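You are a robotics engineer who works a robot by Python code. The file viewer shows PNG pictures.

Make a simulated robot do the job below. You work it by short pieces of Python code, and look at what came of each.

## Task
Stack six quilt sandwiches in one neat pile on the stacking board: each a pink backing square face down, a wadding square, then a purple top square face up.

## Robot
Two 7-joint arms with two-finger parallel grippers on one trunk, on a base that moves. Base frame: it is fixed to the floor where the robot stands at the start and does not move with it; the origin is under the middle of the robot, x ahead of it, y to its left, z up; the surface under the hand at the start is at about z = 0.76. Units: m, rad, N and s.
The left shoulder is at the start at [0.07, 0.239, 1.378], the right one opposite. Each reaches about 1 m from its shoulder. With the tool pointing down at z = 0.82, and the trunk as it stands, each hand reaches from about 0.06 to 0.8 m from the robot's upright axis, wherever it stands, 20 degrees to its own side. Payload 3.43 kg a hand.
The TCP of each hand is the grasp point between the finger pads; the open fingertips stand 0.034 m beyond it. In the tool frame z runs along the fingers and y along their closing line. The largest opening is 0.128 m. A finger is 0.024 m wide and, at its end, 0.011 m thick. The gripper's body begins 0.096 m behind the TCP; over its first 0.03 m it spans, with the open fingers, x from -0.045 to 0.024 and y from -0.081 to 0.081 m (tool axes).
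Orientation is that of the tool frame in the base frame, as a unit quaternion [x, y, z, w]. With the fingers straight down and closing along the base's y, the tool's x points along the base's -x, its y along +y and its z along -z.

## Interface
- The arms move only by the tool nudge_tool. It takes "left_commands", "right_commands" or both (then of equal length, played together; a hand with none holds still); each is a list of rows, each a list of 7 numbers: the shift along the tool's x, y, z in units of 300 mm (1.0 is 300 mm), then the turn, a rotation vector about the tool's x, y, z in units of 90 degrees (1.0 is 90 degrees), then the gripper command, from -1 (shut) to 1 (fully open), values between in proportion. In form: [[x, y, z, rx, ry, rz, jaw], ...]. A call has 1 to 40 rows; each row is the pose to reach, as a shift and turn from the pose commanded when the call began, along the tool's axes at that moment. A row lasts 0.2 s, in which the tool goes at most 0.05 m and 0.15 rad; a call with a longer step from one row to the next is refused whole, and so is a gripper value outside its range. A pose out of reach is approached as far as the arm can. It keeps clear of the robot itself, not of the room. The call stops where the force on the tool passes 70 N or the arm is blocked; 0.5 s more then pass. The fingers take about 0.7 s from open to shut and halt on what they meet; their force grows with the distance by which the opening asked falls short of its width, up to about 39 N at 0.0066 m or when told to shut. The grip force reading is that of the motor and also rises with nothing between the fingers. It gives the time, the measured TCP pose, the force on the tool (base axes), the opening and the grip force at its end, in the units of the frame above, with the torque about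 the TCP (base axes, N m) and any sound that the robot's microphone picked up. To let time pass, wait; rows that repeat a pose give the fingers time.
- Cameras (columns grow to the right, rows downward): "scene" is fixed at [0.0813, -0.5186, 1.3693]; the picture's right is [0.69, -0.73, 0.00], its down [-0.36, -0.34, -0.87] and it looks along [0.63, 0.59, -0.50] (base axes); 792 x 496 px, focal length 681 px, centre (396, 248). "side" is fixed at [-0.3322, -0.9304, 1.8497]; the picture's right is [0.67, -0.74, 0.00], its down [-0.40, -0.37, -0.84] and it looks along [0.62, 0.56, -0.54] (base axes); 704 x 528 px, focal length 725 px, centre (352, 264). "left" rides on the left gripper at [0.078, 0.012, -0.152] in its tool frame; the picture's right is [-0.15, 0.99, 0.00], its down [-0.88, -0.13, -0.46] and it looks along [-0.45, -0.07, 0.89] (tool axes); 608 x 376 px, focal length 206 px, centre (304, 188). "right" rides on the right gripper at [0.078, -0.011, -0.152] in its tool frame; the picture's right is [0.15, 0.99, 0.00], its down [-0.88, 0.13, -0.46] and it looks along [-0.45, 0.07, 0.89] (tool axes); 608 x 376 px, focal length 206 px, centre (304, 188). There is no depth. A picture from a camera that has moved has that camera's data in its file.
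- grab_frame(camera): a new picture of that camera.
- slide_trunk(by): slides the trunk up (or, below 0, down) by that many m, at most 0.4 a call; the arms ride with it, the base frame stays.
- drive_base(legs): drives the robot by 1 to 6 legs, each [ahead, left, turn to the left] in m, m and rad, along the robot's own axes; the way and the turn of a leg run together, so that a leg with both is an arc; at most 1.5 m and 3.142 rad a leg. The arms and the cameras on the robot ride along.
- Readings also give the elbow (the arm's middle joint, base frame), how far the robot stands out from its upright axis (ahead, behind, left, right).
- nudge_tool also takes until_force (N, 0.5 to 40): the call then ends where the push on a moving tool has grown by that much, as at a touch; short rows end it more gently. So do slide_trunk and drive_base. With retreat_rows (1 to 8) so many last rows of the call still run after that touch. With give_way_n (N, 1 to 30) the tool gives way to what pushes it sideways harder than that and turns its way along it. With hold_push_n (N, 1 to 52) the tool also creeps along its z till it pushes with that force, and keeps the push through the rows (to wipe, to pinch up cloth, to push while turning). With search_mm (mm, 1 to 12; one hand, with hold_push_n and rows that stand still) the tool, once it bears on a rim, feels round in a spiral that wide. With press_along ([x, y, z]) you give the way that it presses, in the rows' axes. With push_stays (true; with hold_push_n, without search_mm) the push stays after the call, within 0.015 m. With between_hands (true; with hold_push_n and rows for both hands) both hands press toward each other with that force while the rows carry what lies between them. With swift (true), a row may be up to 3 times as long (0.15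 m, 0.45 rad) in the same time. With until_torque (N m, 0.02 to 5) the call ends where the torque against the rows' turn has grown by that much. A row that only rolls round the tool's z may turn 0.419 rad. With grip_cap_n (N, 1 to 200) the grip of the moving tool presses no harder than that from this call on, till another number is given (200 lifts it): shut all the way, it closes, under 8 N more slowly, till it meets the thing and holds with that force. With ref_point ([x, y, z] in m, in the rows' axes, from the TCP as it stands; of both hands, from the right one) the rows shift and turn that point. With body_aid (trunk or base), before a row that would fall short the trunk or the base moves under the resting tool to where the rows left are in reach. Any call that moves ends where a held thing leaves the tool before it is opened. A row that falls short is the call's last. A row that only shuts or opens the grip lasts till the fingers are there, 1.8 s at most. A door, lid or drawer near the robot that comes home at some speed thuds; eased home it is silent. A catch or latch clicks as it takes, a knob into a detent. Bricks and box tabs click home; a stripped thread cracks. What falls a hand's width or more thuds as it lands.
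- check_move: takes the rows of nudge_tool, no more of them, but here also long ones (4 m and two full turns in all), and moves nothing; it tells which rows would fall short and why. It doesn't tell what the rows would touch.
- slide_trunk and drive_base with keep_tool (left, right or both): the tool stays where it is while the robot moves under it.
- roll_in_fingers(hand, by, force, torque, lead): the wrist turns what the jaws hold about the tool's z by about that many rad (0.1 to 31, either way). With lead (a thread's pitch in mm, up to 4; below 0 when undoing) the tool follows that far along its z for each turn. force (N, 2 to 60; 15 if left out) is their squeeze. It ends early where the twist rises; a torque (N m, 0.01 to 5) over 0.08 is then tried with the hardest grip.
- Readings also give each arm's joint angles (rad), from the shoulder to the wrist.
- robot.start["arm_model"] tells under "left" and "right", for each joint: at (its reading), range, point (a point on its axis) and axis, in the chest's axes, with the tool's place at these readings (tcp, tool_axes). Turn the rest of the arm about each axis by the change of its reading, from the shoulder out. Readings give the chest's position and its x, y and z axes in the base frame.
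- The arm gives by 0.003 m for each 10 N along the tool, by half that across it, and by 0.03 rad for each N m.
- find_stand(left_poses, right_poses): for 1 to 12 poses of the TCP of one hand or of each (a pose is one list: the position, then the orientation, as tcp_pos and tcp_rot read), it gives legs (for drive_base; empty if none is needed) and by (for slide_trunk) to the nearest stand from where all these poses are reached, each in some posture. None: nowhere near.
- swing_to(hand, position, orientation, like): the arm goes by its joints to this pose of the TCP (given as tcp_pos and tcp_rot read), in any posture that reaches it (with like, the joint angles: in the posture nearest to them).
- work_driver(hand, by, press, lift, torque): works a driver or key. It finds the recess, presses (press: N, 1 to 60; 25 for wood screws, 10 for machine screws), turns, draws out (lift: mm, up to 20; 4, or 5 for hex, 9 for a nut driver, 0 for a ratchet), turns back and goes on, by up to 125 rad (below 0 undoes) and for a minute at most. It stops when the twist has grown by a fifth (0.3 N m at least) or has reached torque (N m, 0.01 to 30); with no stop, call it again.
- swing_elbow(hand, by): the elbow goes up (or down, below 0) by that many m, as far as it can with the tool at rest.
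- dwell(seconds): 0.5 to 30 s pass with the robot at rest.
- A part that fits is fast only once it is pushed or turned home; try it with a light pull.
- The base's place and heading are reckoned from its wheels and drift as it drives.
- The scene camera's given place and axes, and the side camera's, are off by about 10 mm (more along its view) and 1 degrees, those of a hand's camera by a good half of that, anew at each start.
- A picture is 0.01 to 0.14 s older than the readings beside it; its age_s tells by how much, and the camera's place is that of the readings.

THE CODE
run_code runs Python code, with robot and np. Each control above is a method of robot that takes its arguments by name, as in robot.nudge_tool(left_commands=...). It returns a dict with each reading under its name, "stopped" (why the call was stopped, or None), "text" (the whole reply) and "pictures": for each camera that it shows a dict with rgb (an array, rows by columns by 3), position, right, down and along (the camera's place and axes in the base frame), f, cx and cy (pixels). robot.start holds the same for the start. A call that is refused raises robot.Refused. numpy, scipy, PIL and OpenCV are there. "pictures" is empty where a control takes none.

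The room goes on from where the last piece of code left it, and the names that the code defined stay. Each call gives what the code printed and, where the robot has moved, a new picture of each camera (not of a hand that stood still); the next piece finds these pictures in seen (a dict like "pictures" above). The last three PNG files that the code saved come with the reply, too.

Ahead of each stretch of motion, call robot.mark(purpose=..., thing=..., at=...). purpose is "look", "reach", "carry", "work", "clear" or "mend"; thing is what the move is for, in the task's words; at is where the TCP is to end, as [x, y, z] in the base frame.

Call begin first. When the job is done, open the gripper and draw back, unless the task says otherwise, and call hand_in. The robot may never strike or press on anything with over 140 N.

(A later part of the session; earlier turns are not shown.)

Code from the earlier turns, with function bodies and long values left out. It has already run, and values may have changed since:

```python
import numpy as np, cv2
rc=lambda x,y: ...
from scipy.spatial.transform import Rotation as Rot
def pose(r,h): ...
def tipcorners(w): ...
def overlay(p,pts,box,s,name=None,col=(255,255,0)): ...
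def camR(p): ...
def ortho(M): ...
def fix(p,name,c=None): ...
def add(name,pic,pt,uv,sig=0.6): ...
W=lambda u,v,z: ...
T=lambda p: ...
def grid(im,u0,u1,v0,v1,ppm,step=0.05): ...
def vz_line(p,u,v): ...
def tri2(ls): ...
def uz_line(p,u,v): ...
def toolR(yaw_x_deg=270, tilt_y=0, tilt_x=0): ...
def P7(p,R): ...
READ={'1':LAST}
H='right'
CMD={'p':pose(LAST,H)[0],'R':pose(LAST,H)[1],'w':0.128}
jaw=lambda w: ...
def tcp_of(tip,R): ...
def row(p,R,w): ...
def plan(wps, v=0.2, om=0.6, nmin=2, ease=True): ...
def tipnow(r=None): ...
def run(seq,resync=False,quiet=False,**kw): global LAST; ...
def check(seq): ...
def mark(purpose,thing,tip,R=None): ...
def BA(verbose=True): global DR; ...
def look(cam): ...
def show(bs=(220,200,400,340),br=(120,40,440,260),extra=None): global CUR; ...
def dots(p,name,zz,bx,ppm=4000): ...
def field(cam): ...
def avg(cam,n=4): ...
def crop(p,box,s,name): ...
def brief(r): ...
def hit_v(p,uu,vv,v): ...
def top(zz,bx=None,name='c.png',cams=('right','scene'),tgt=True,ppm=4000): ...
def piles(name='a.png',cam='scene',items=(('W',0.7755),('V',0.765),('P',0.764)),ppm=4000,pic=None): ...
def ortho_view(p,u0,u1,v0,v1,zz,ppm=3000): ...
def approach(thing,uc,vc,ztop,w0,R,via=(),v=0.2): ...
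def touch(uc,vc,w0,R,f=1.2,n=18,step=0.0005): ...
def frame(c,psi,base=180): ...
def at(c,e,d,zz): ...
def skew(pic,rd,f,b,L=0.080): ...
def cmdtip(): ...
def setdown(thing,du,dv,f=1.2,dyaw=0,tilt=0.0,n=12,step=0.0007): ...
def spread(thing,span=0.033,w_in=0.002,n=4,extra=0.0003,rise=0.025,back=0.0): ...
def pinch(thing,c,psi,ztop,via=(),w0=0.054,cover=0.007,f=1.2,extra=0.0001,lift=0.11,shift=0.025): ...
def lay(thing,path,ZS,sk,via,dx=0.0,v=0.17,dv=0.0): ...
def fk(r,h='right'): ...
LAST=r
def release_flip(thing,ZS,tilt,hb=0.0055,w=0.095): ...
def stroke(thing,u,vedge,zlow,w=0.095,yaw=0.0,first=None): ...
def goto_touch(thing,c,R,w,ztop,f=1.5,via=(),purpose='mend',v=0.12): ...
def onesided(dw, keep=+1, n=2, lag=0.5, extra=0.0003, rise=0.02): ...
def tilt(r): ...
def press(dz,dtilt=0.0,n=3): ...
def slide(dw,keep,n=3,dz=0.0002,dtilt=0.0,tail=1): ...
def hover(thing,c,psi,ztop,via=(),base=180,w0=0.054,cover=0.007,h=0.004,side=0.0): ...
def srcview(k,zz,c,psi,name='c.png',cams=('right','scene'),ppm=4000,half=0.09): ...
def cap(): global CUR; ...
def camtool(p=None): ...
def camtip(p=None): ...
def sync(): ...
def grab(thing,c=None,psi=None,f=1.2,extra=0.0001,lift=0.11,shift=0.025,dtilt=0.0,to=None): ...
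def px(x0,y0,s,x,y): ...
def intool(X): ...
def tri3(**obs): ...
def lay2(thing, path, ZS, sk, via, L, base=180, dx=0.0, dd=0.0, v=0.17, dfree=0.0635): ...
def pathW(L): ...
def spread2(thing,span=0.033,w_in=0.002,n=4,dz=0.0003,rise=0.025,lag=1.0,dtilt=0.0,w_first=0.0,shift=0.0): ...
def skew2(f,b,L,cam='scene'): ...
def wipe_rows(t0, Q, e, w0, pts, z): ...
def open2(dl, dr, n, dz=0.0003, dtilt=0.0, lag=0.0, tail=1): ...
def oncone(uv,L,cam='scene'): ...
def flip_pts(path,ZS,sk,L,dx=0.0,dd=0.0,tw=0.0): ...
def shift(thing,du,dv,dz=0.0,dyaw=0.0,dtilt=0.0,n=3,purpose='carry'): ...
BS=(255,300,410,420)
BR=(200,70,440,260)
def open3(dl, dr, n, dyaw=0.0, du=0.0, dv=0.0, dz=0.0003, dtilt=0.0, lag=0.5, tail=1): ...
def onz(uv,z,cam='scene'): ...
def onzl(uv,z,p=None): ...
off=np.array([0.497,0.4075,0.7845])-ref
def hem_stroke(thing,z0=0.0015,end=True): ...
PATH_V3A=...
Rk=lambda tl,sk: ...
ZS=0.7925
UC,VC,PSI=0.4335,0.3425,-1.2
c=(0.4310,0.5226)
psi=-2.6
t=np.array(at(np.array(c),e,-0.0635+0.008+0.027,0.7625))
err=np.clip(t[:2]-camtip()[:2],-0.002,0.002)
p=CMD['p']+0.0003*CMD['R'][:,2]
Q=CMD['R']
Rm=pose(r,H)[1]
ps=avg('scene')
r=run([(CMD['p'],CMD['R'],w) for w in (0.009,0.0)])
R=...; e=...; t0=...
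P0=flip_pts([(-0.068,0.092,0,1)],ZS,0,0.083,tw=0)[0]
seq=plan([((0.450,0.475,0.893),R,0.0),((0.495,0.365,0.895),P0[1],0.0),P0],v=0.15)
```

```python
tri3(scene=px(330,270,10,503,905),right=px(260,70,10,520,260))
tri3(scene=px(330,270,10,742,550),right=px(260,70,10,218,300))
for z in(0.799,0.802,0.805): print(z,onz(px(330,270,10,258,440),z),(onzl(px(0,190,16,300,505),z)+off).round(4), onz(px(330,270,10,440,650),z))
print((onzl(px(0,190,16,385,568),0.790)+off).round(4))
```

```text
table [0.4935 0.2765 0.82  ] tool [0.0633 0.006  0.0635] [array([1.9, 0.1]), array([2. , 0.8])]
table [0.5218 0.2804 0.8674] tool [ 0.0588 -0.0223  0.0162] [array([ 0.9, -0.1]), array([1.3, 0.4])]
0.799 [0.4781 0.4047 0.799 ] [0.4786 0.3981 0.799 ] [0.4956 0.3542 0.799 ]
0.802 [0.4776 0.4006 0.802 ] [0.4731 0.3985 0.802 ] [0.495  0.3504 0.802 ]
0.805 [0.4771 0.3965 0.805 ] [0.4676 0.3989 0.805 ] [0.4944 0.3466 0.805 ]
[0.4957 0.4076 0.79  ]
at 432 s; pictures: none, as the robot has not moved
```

```python
PATH_F3=[(-0.071,0.088,0,0.75),(-0.069,0.081,0,1),(-0.058,0.074,0,0.9),(-0.045,0.059,3,0.7),(-0.027,0.042,8,0.45),(-0.009,0.028,13,0.22),(0.004,0.018,18,0.05),(0.0105,0.0135,20,0),(0.0125,0.012,20,0)]
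sync(); P_=flip_pts(PATH_F3,ZS,0.0,0.083,dx=-0.001,tw=-7.0)
seq=[(tcp_of(t,R),R,w) for t,R,w in P_]; print(check(seq)[:60])
mark('carry','pink backing square',P_[-1][0],P_[-1][1]); r=run(seq); print(P_[-1][0],camtip().round(4))
show(BS,BR); top(ZS-0.001)
```

```text
every row is in reach
t 436.0 tip [0.4209 0.3456 0.8056] F [ 0.46 -0.78  0.1 ] w 0.0023 g 29.5 elb [0.61 0.25 1.23] chz 1.3726 stop  []
[0.42102368 0.34376156 0.8045    ] [0.4221 0.3449 0.8065]
at 436 s; pictures: scene, right, side, a.png, b.png, c.png
```

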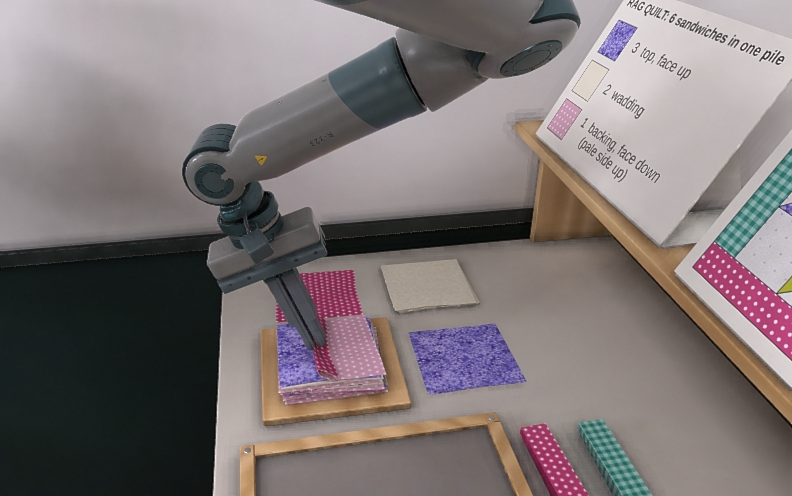

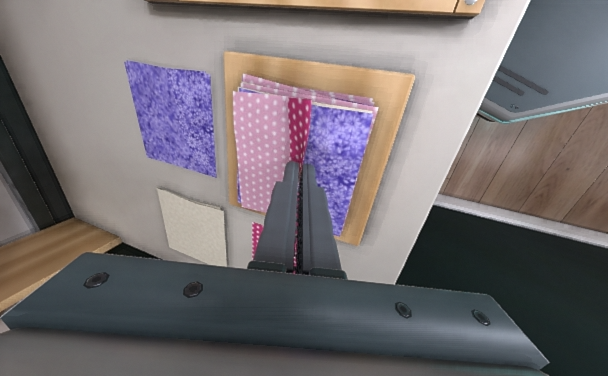

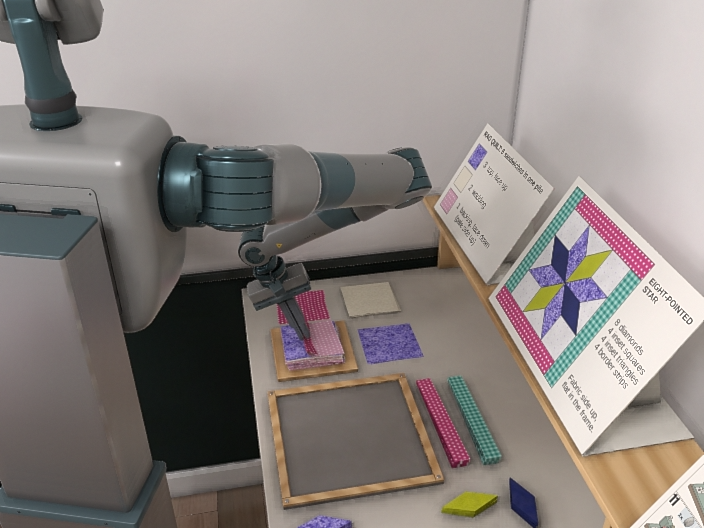

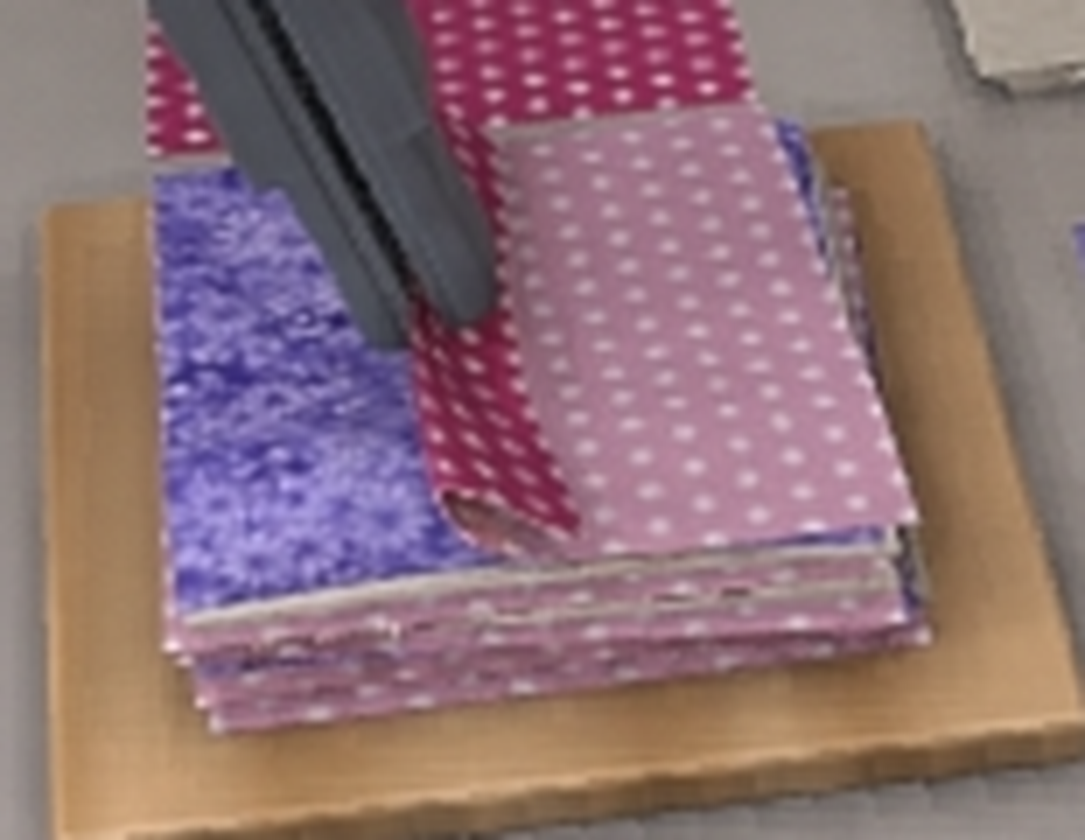

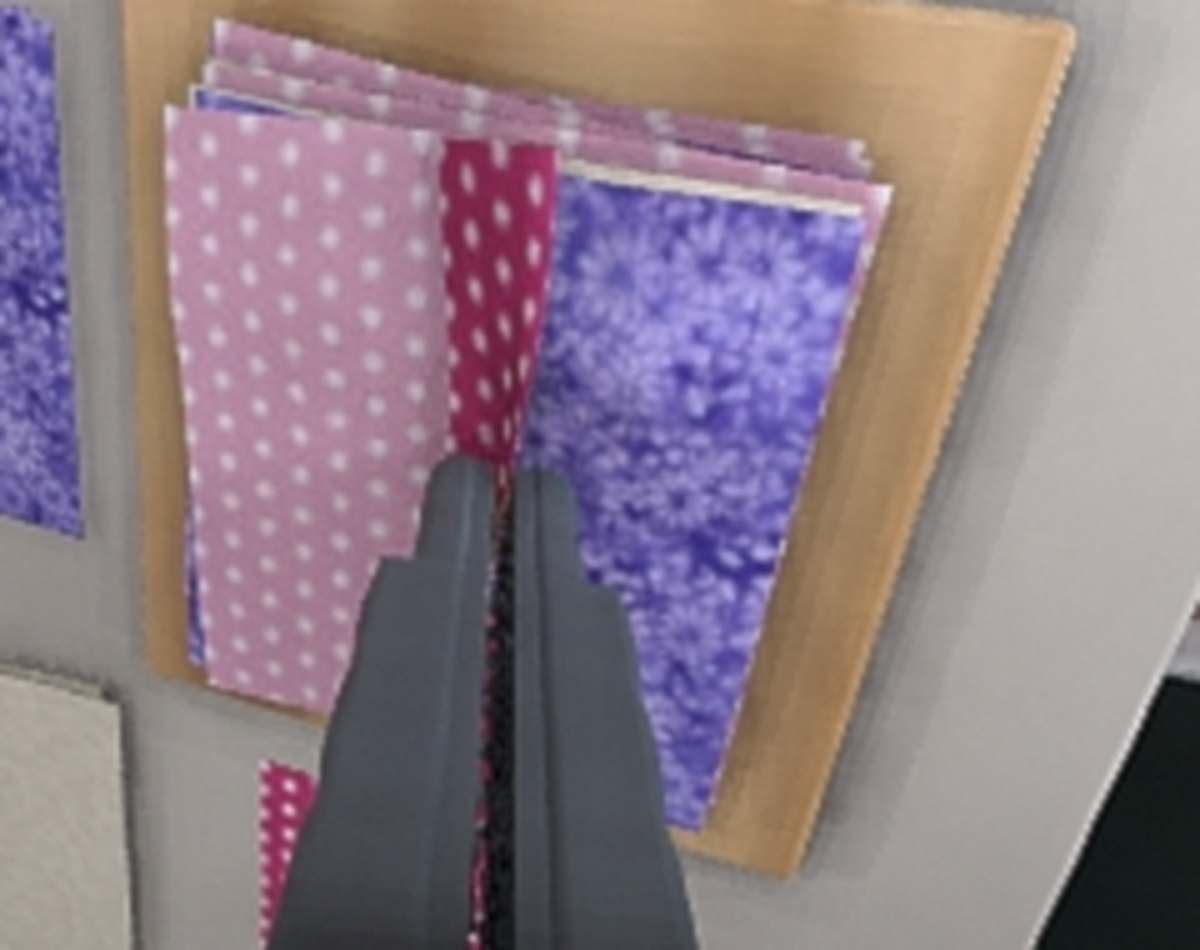

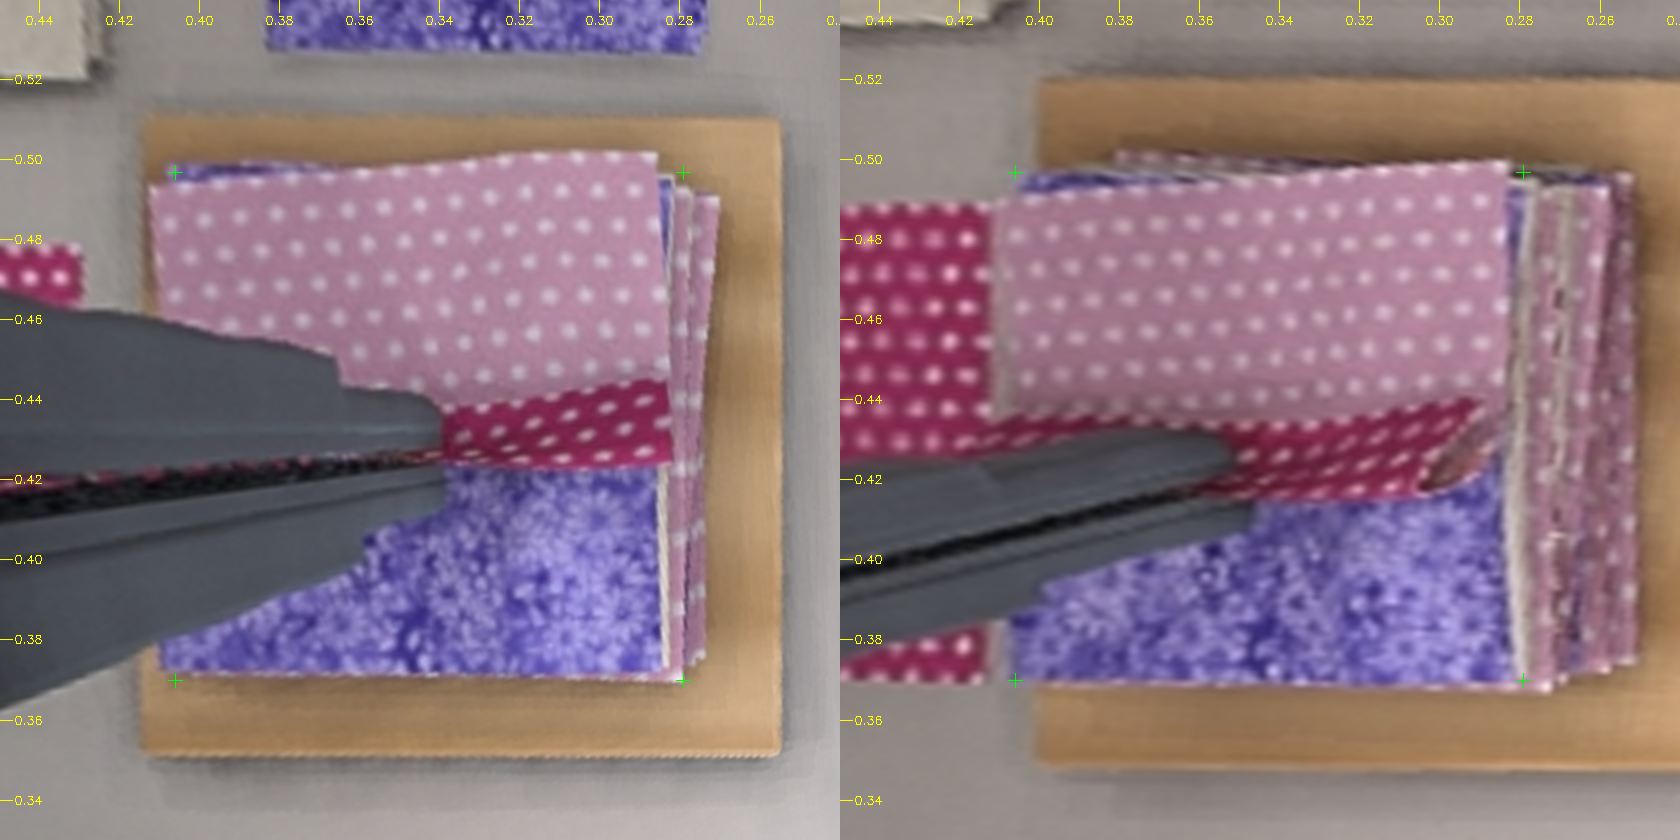

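```python
sync(); shift('pink backing square',-0.002,0.0008,dz=-0.001,dyaw=-5.5,n=3)
show(BS,BR); top(ZS-0.001)
```

```text
t 437.3 tip [0.417  0.3468 0.8039] F [-0.1  0.8  0.4] w 0.0023 g 30.1 elb [0.6  0.25 1.23] chz 1.3726 stop  []
settled [0.4187 0.3454 0.8053]
at 437 s; pictures: scene, right, side, a.png, b.png, c.png
```

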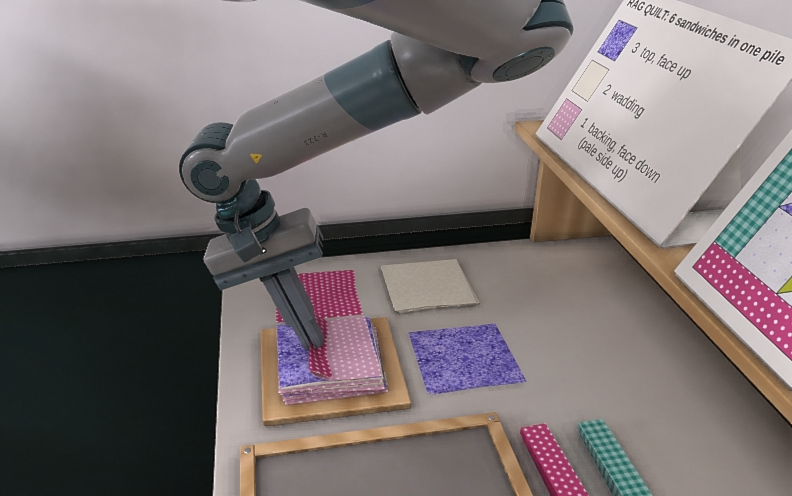

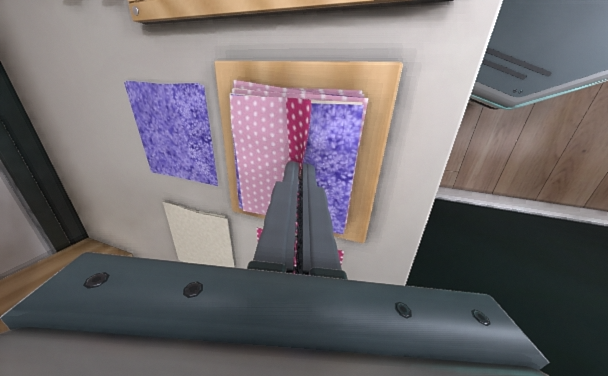

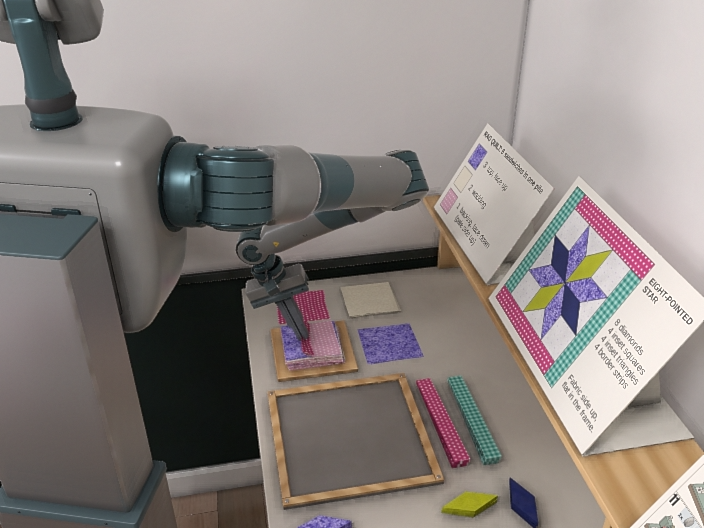

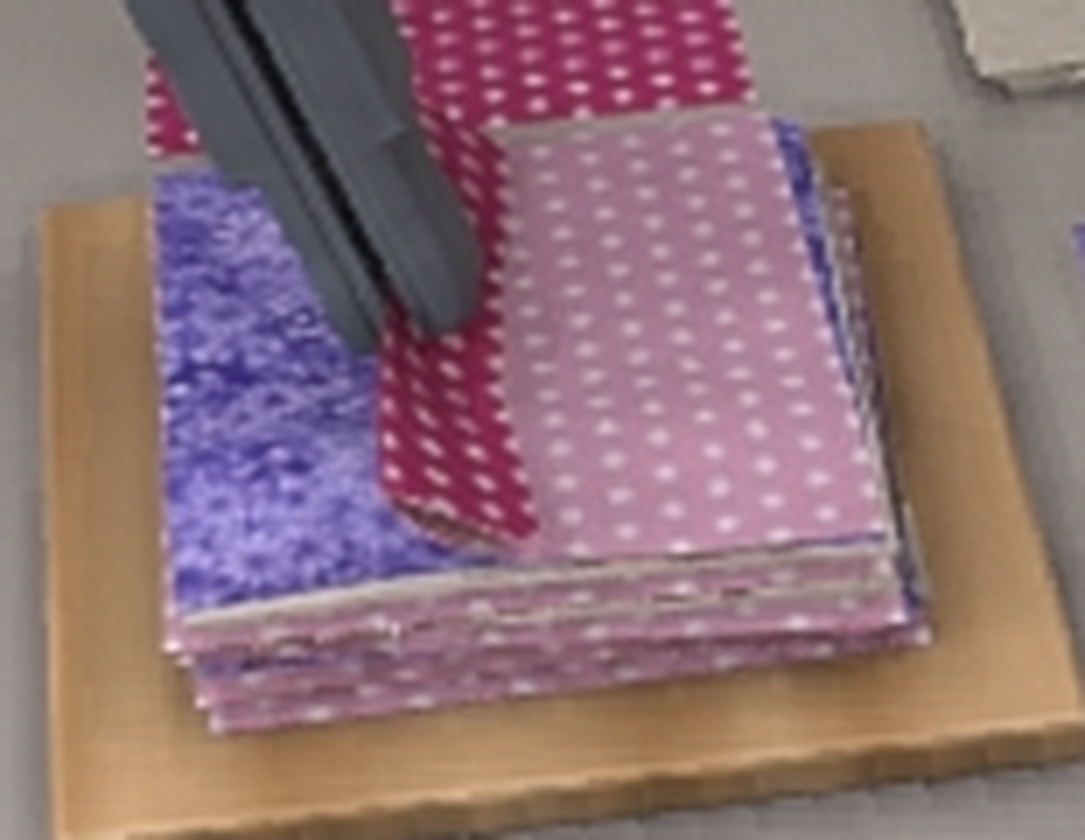

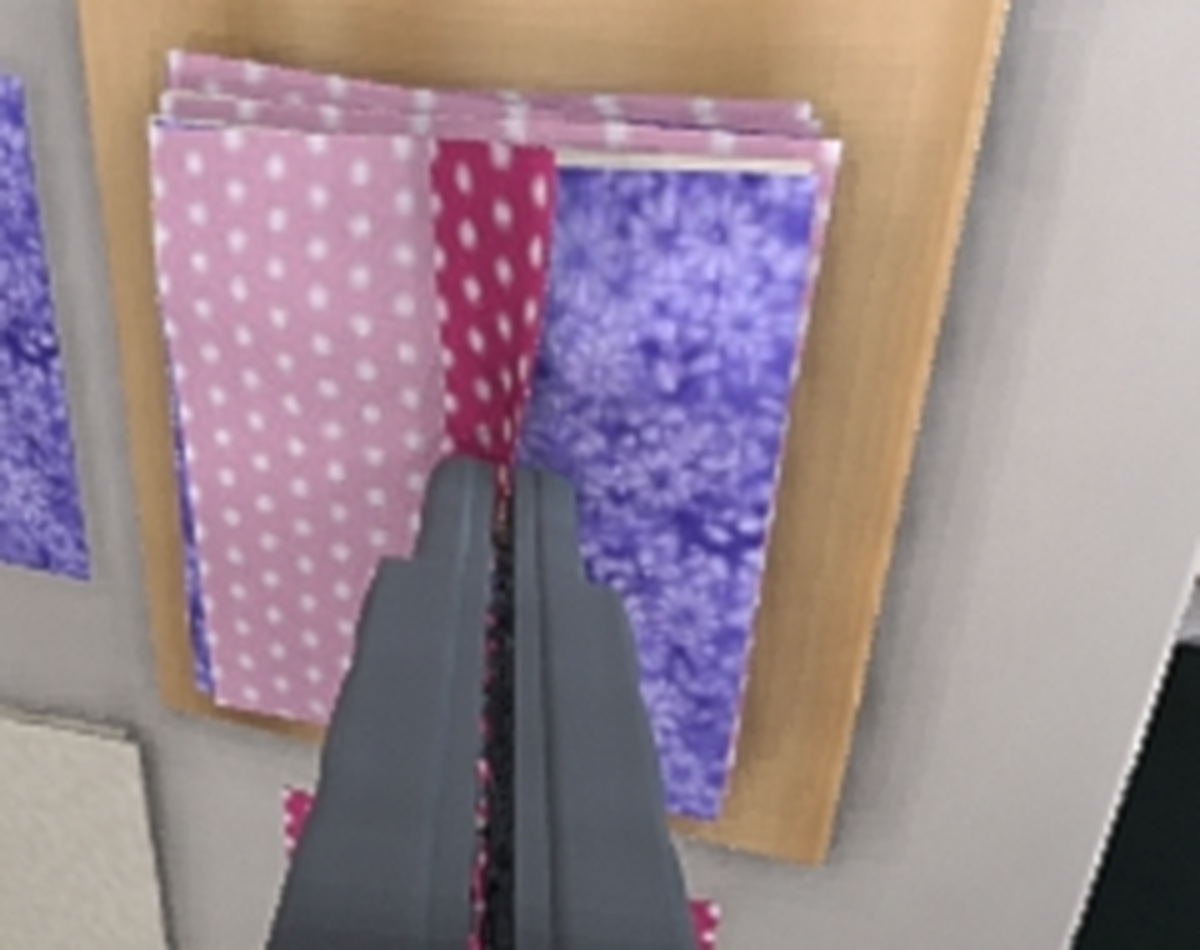

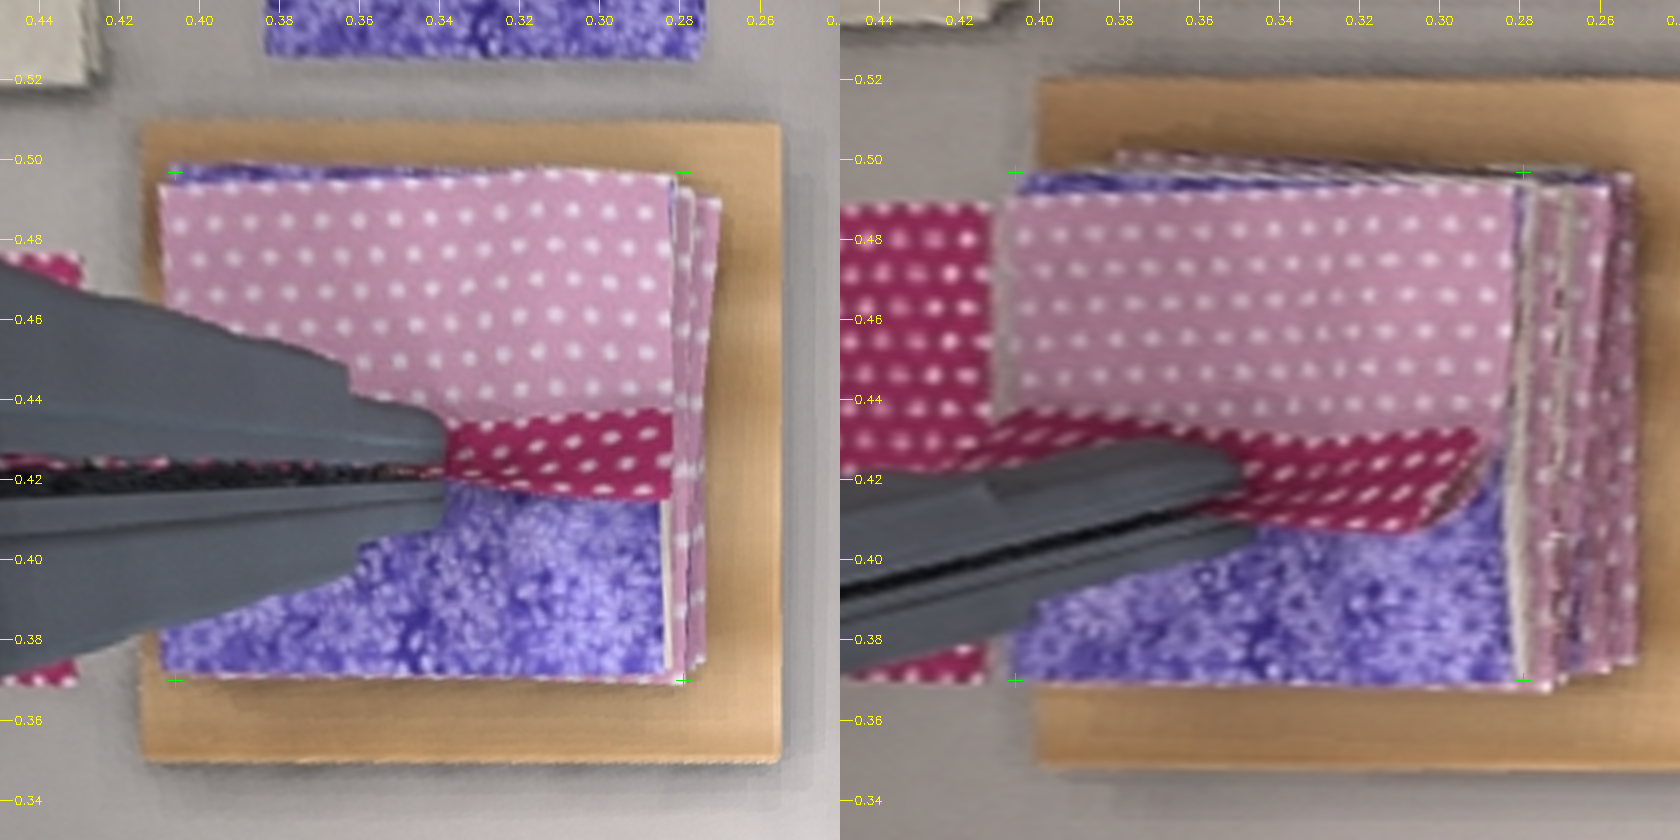

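```python
def release2(thing,t2,w2=0.050):
    sync(); t0=cmdtip(); Q=CMD['R']; yv=T(Q[:,1]); Q0=toolR(270+PSI)
    seq=[(tcp_of(t0-yv*d/2,Q),Q,ww) for d,ww in ((0.006,0.006),(0.018,0.016),(0.032,0.030),(0.036,0.038))]
    t1=t0-yv*0.018; rv=Rot.from_matrix(Q.T@Q0).as_rotvec(); t2=np.array(t2)
    for k in (0.3,0.65,1.0):
        Qk=Q@Rot.from_rotvec(rv*k).as_matrix(); seq.append((tcp_of(t1+(t2-t1)*k+[0,0,0.002*(k<1)],Qk),Qk,0.038+(w2-0.038)*k))
    mark('clear',thing,t2,Q0); r=run(seq); print(camtip().round(4),tilt(r)); return r
release2('pink backing square',(0.4195,0.348,ZS+0.0095),0.054)
show(BS,BR); top(ZS-0.001)
```

```text
t 439.4 tip [0.4188 0.3488 0.7981] F [ 0.52 -0.86  0.4 ] w 0.0541 g 0.0 elb [0.66 0.19 1.25] chz 1.3687 stop  []
[0.4211 0.349  0.7992] (np.float64(-0.21), np.float64(0.1))
at 439 s; pictures: scene, right, side, a.png, b.png, c.png
```

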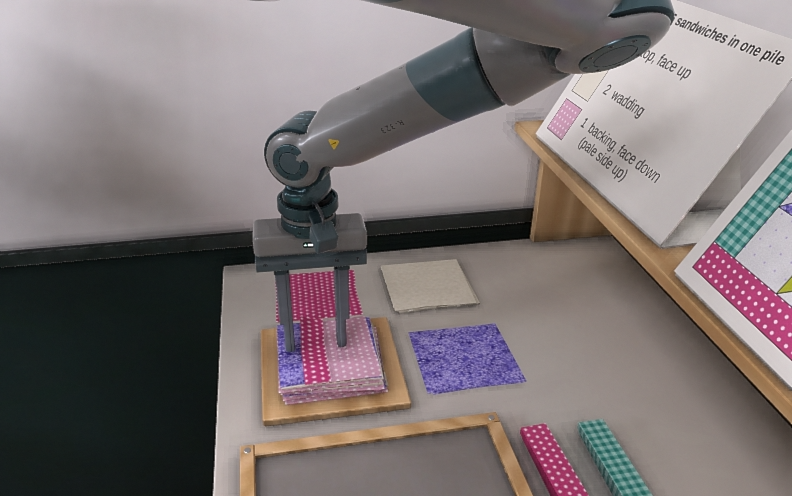

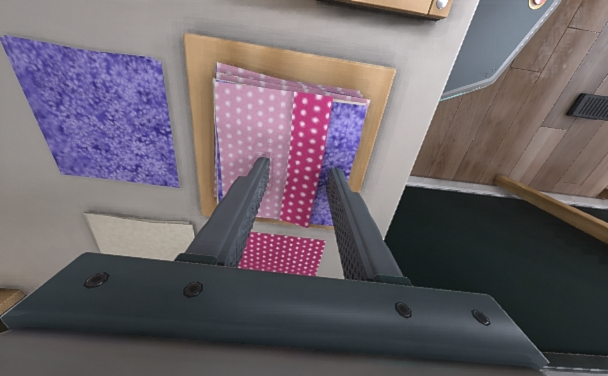

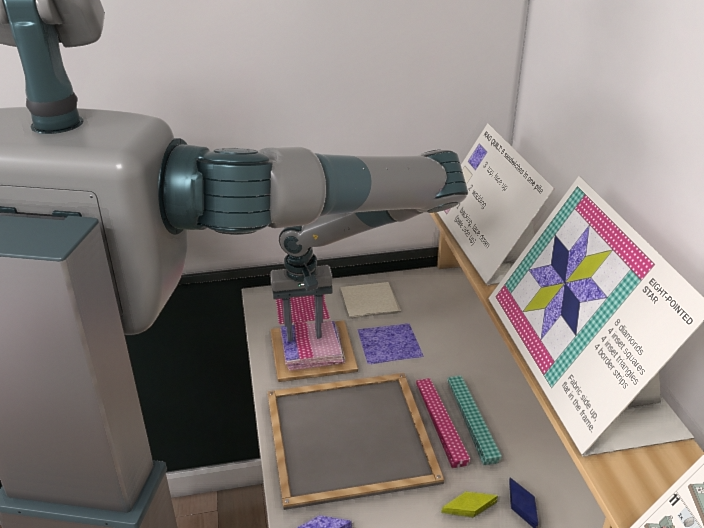

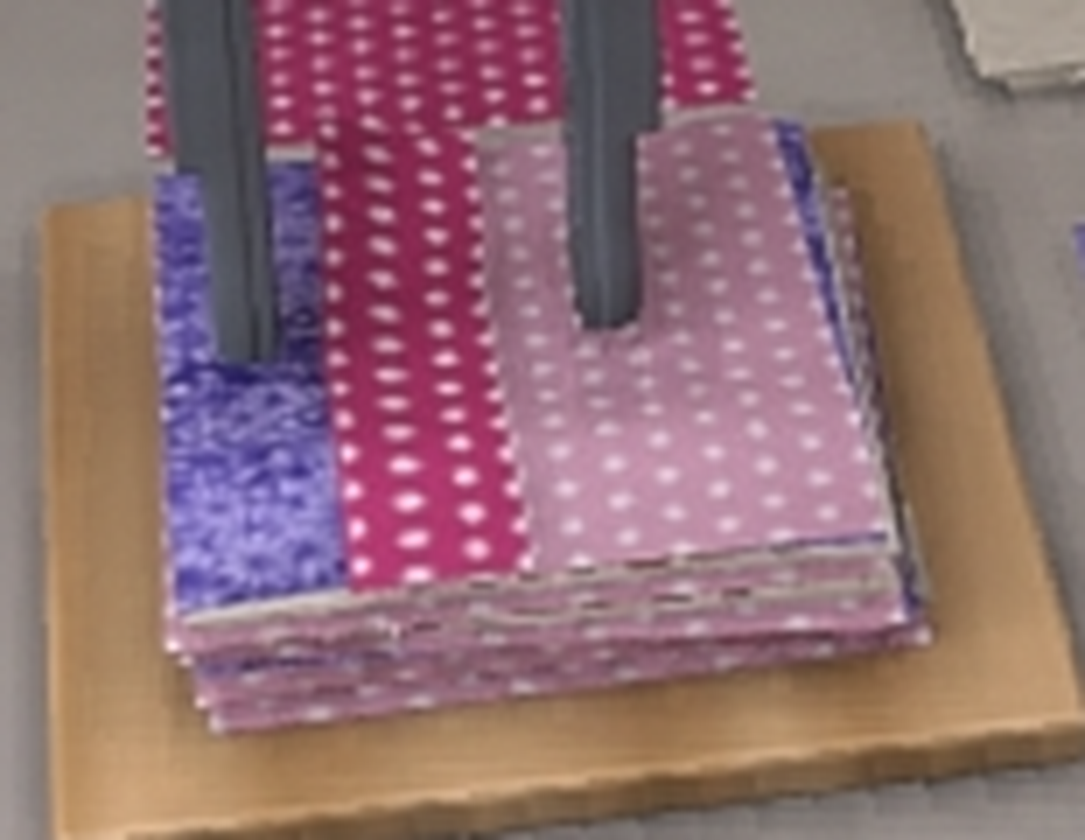

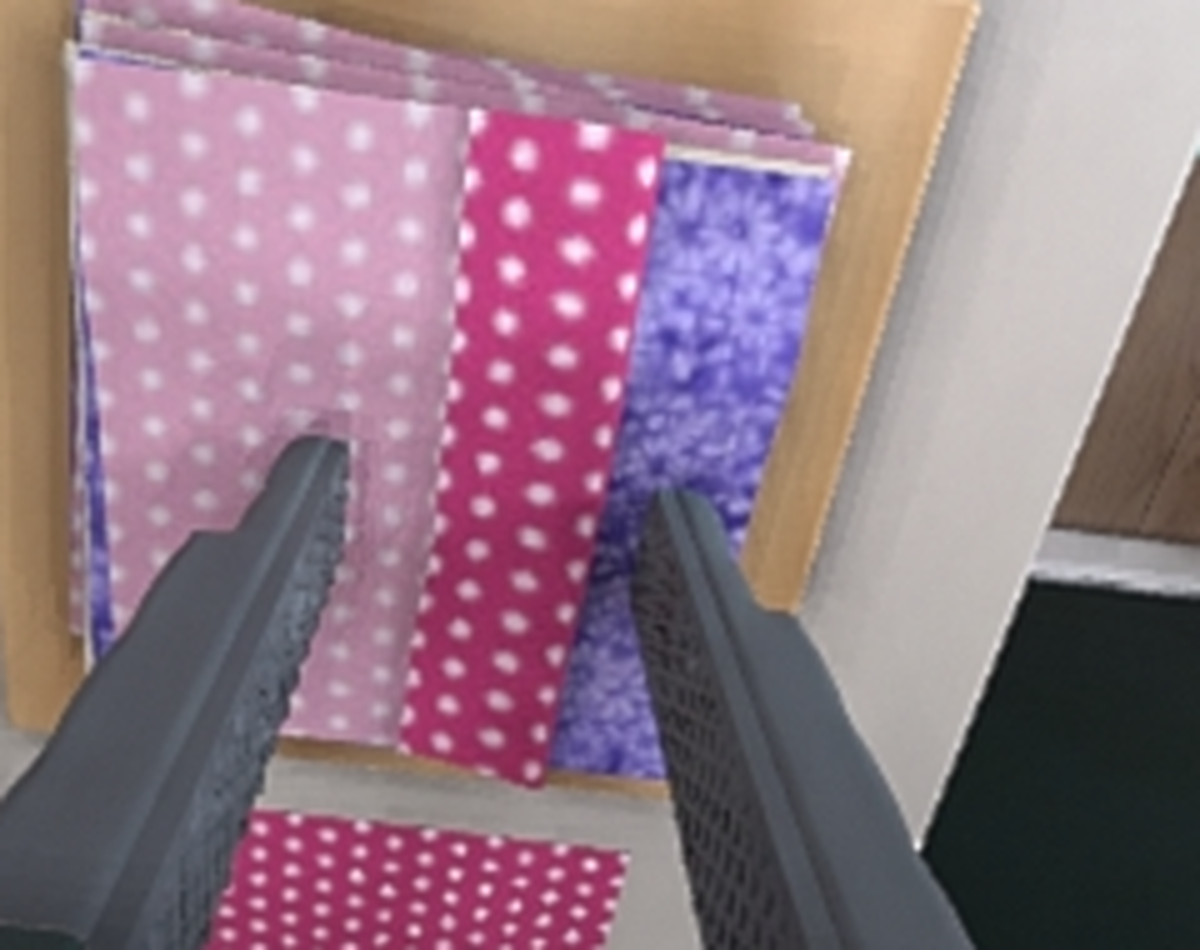

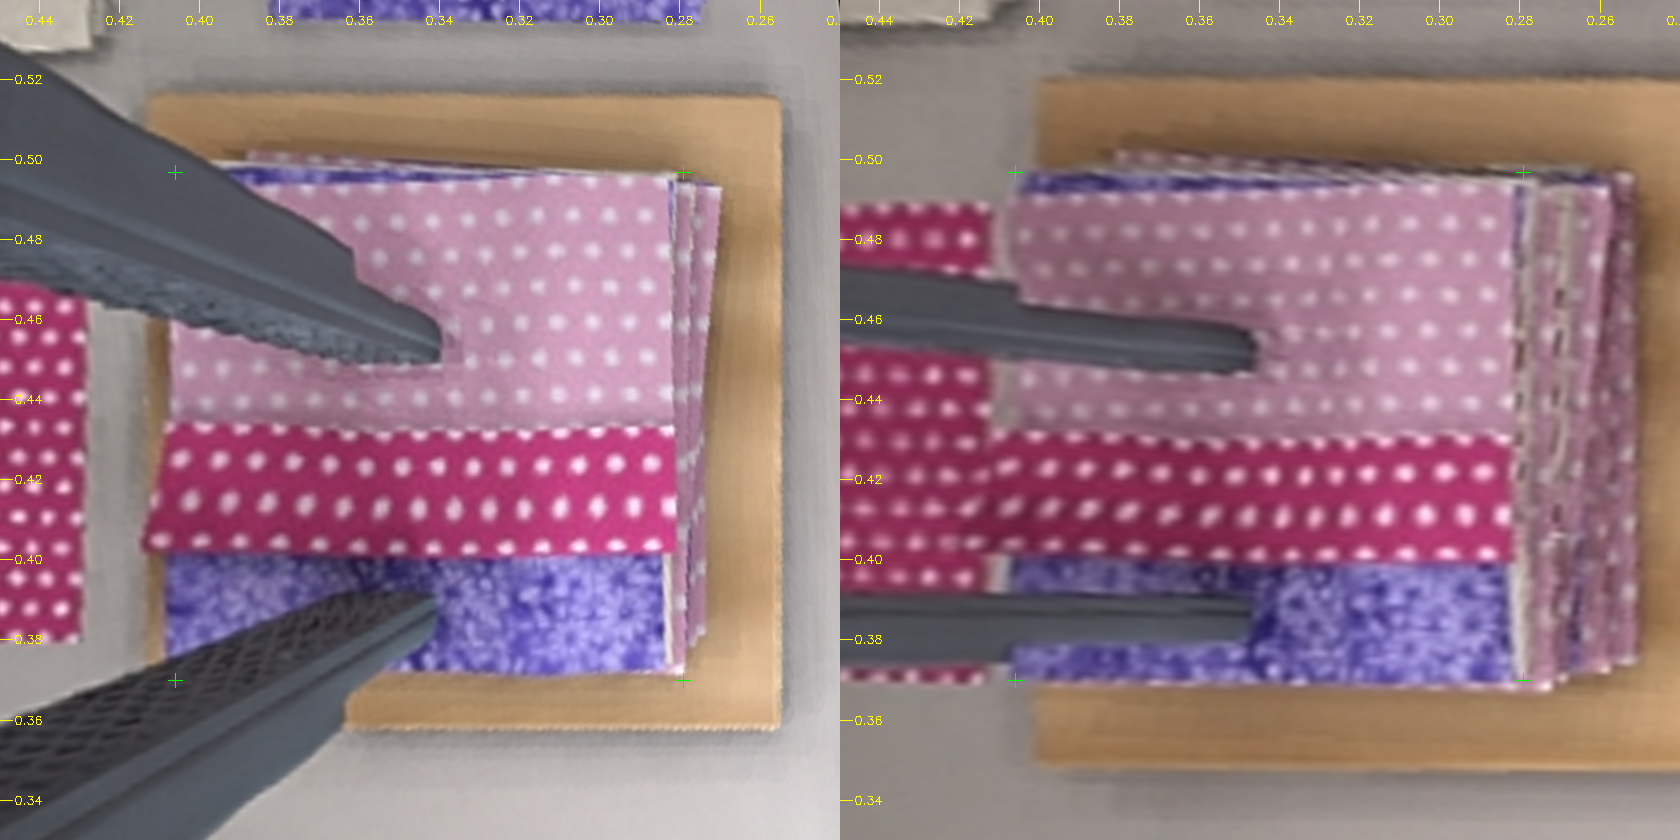

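```python
print(CMD, UC,VC,PSI,ZS)
print(PATH_F3); print(PATH_V3A); print(pathW(0.084))
cap(); show(BS,BR)
```

```text
{'p': array([0.54436702, 0.02736412, 0.836     ]), 'R': array([[-6.15661475e-01, -7.88010754e-01, -3.33176865e-16],
       [-7.88010754e-01,  6.15661475e-01,  1.05275159e-16],
       [-2.31233473e-17, -2.83742708e-16, -1.00000000e+00]]), 'w': 0.054} 0.4335 0.3425 -1.2 0.7925
[(-0.071, 0.088, 0, 0.75), (-0.069, 0.081, 0, 1), (-0.058, 0.074, 0, 0.9), (-0.045, 0.059, 3, 0.7), (-0.027, 0.042, 8, 0.45), (-0.009, 0.028, 13, 0.22), (0.004, 0.018, 18, 0.05), (0.0105, 0.0135, 20, 0), (0.0125, 0.012, 20, 0)]
[(0.068, 0.1, 0), (0.062, 0.078, 0), (0.048, 0.062, 3), (0.028, 0.047, 9), (0.009, 0.034, 16), (-0.005, 0.025, 22), (-0.011, 0.021, 25)]
[(0.05, 0.10200000000000001, 0), (0.048, 0.081, 0), (0.03622727272727272, 0.07527272727272728, 0), (0.016045454545454543, 0.06545454545454546, 0), (0.002954545454545446, 0.05454545454545456, 2), (-0.01231818181818184, 0.03490909090909092, 4), (-0.017772727272727273, 0.02072727272727273, 5), (-0.020500000000000004, 0.008, 4), (-0.020500000000000004, 0.005, 1)]
at 439 s; pictures: a.png, b.png
```

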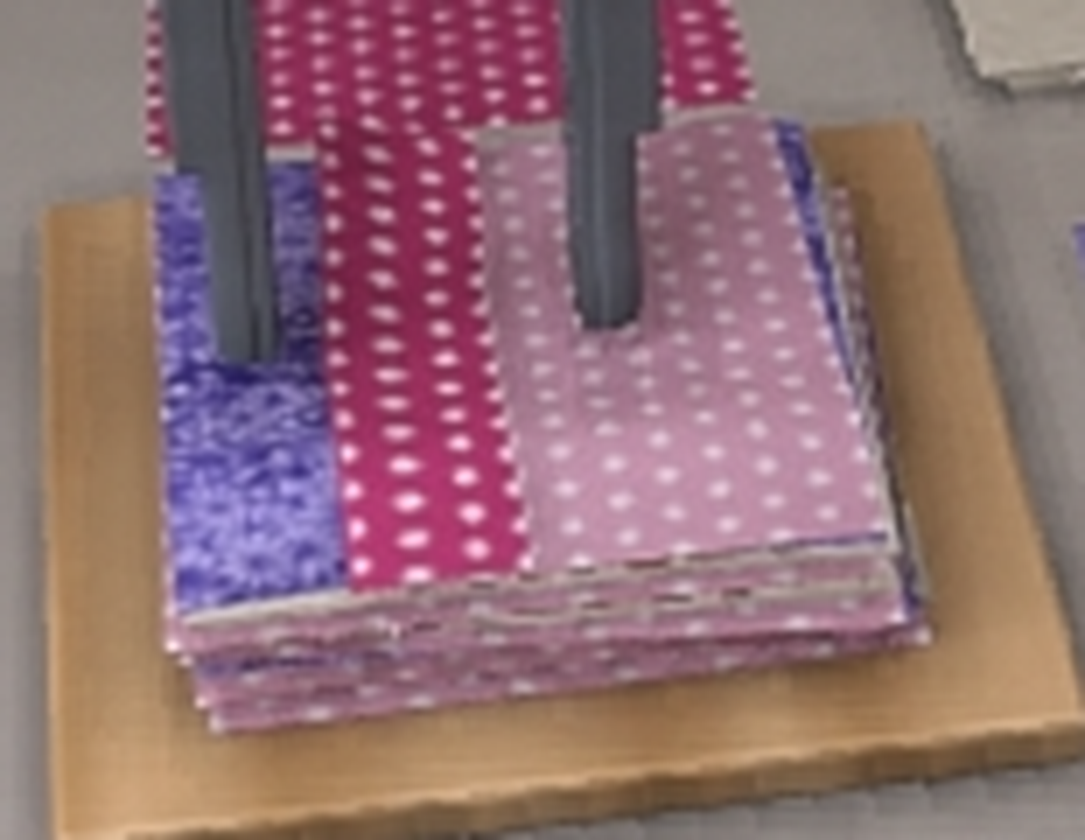

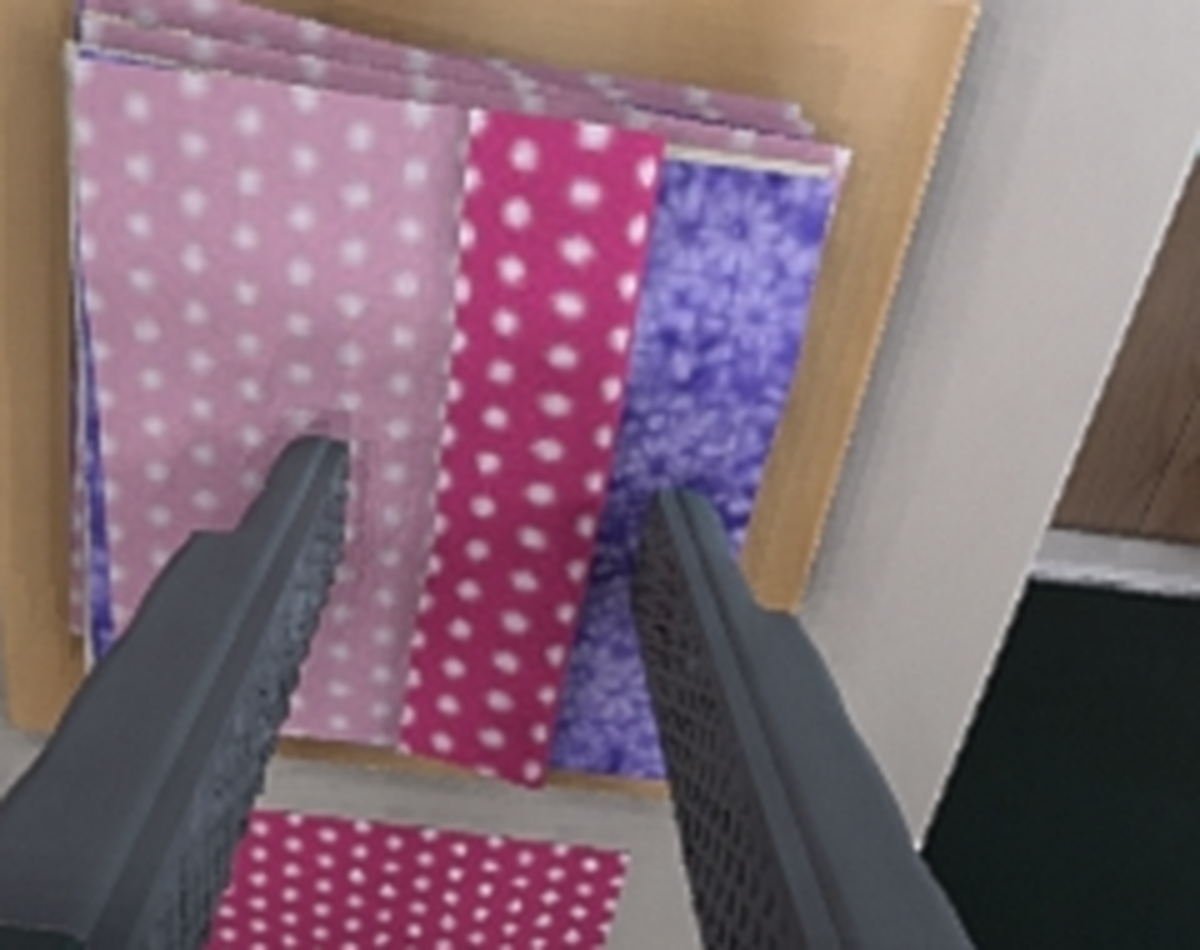

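```python
print(camtip(), cmdtip(), tilt(LAST))
```

```text
[0.42106    0.34896425 0.79922497] [0.4195 0.348  0.802 ] (np.float64(-0.21), np.float64(0.1))
at 439 s; pictures: none, as the robot has not moved
```

```python
sync(); Q=toolR(270+PSI,tilt_x=-0.5)
mark('work','pink backing square',(0.4205,0.35,0.7945),Q)
seq=[(tcp_of((0.4205,0.3495,z),Q),Q,w) for z,w in ((0.8018,0.046),(0.8022,0.036),(0.8005,0.034),(0.7975,0.034),(0.7955,0.034),(0.7945,0.034))]
r=run(seq); print(camtip().round(4),tilt(r)); show(BS,BR)
```

```text
t 441.1 tip [0.4185 0.3498 0.7955] F [-0.7  0.1 -0.5] w 0.0342 g 0.1 elb [0.66 0.19 1.25] chz 1.3686 stop  []
[0.4193 0.3485 0.7945] (np.float64(-0.26), np.float64(-0.0))
at 441 s; pictures: scene, right, side, a.png, b.png
```

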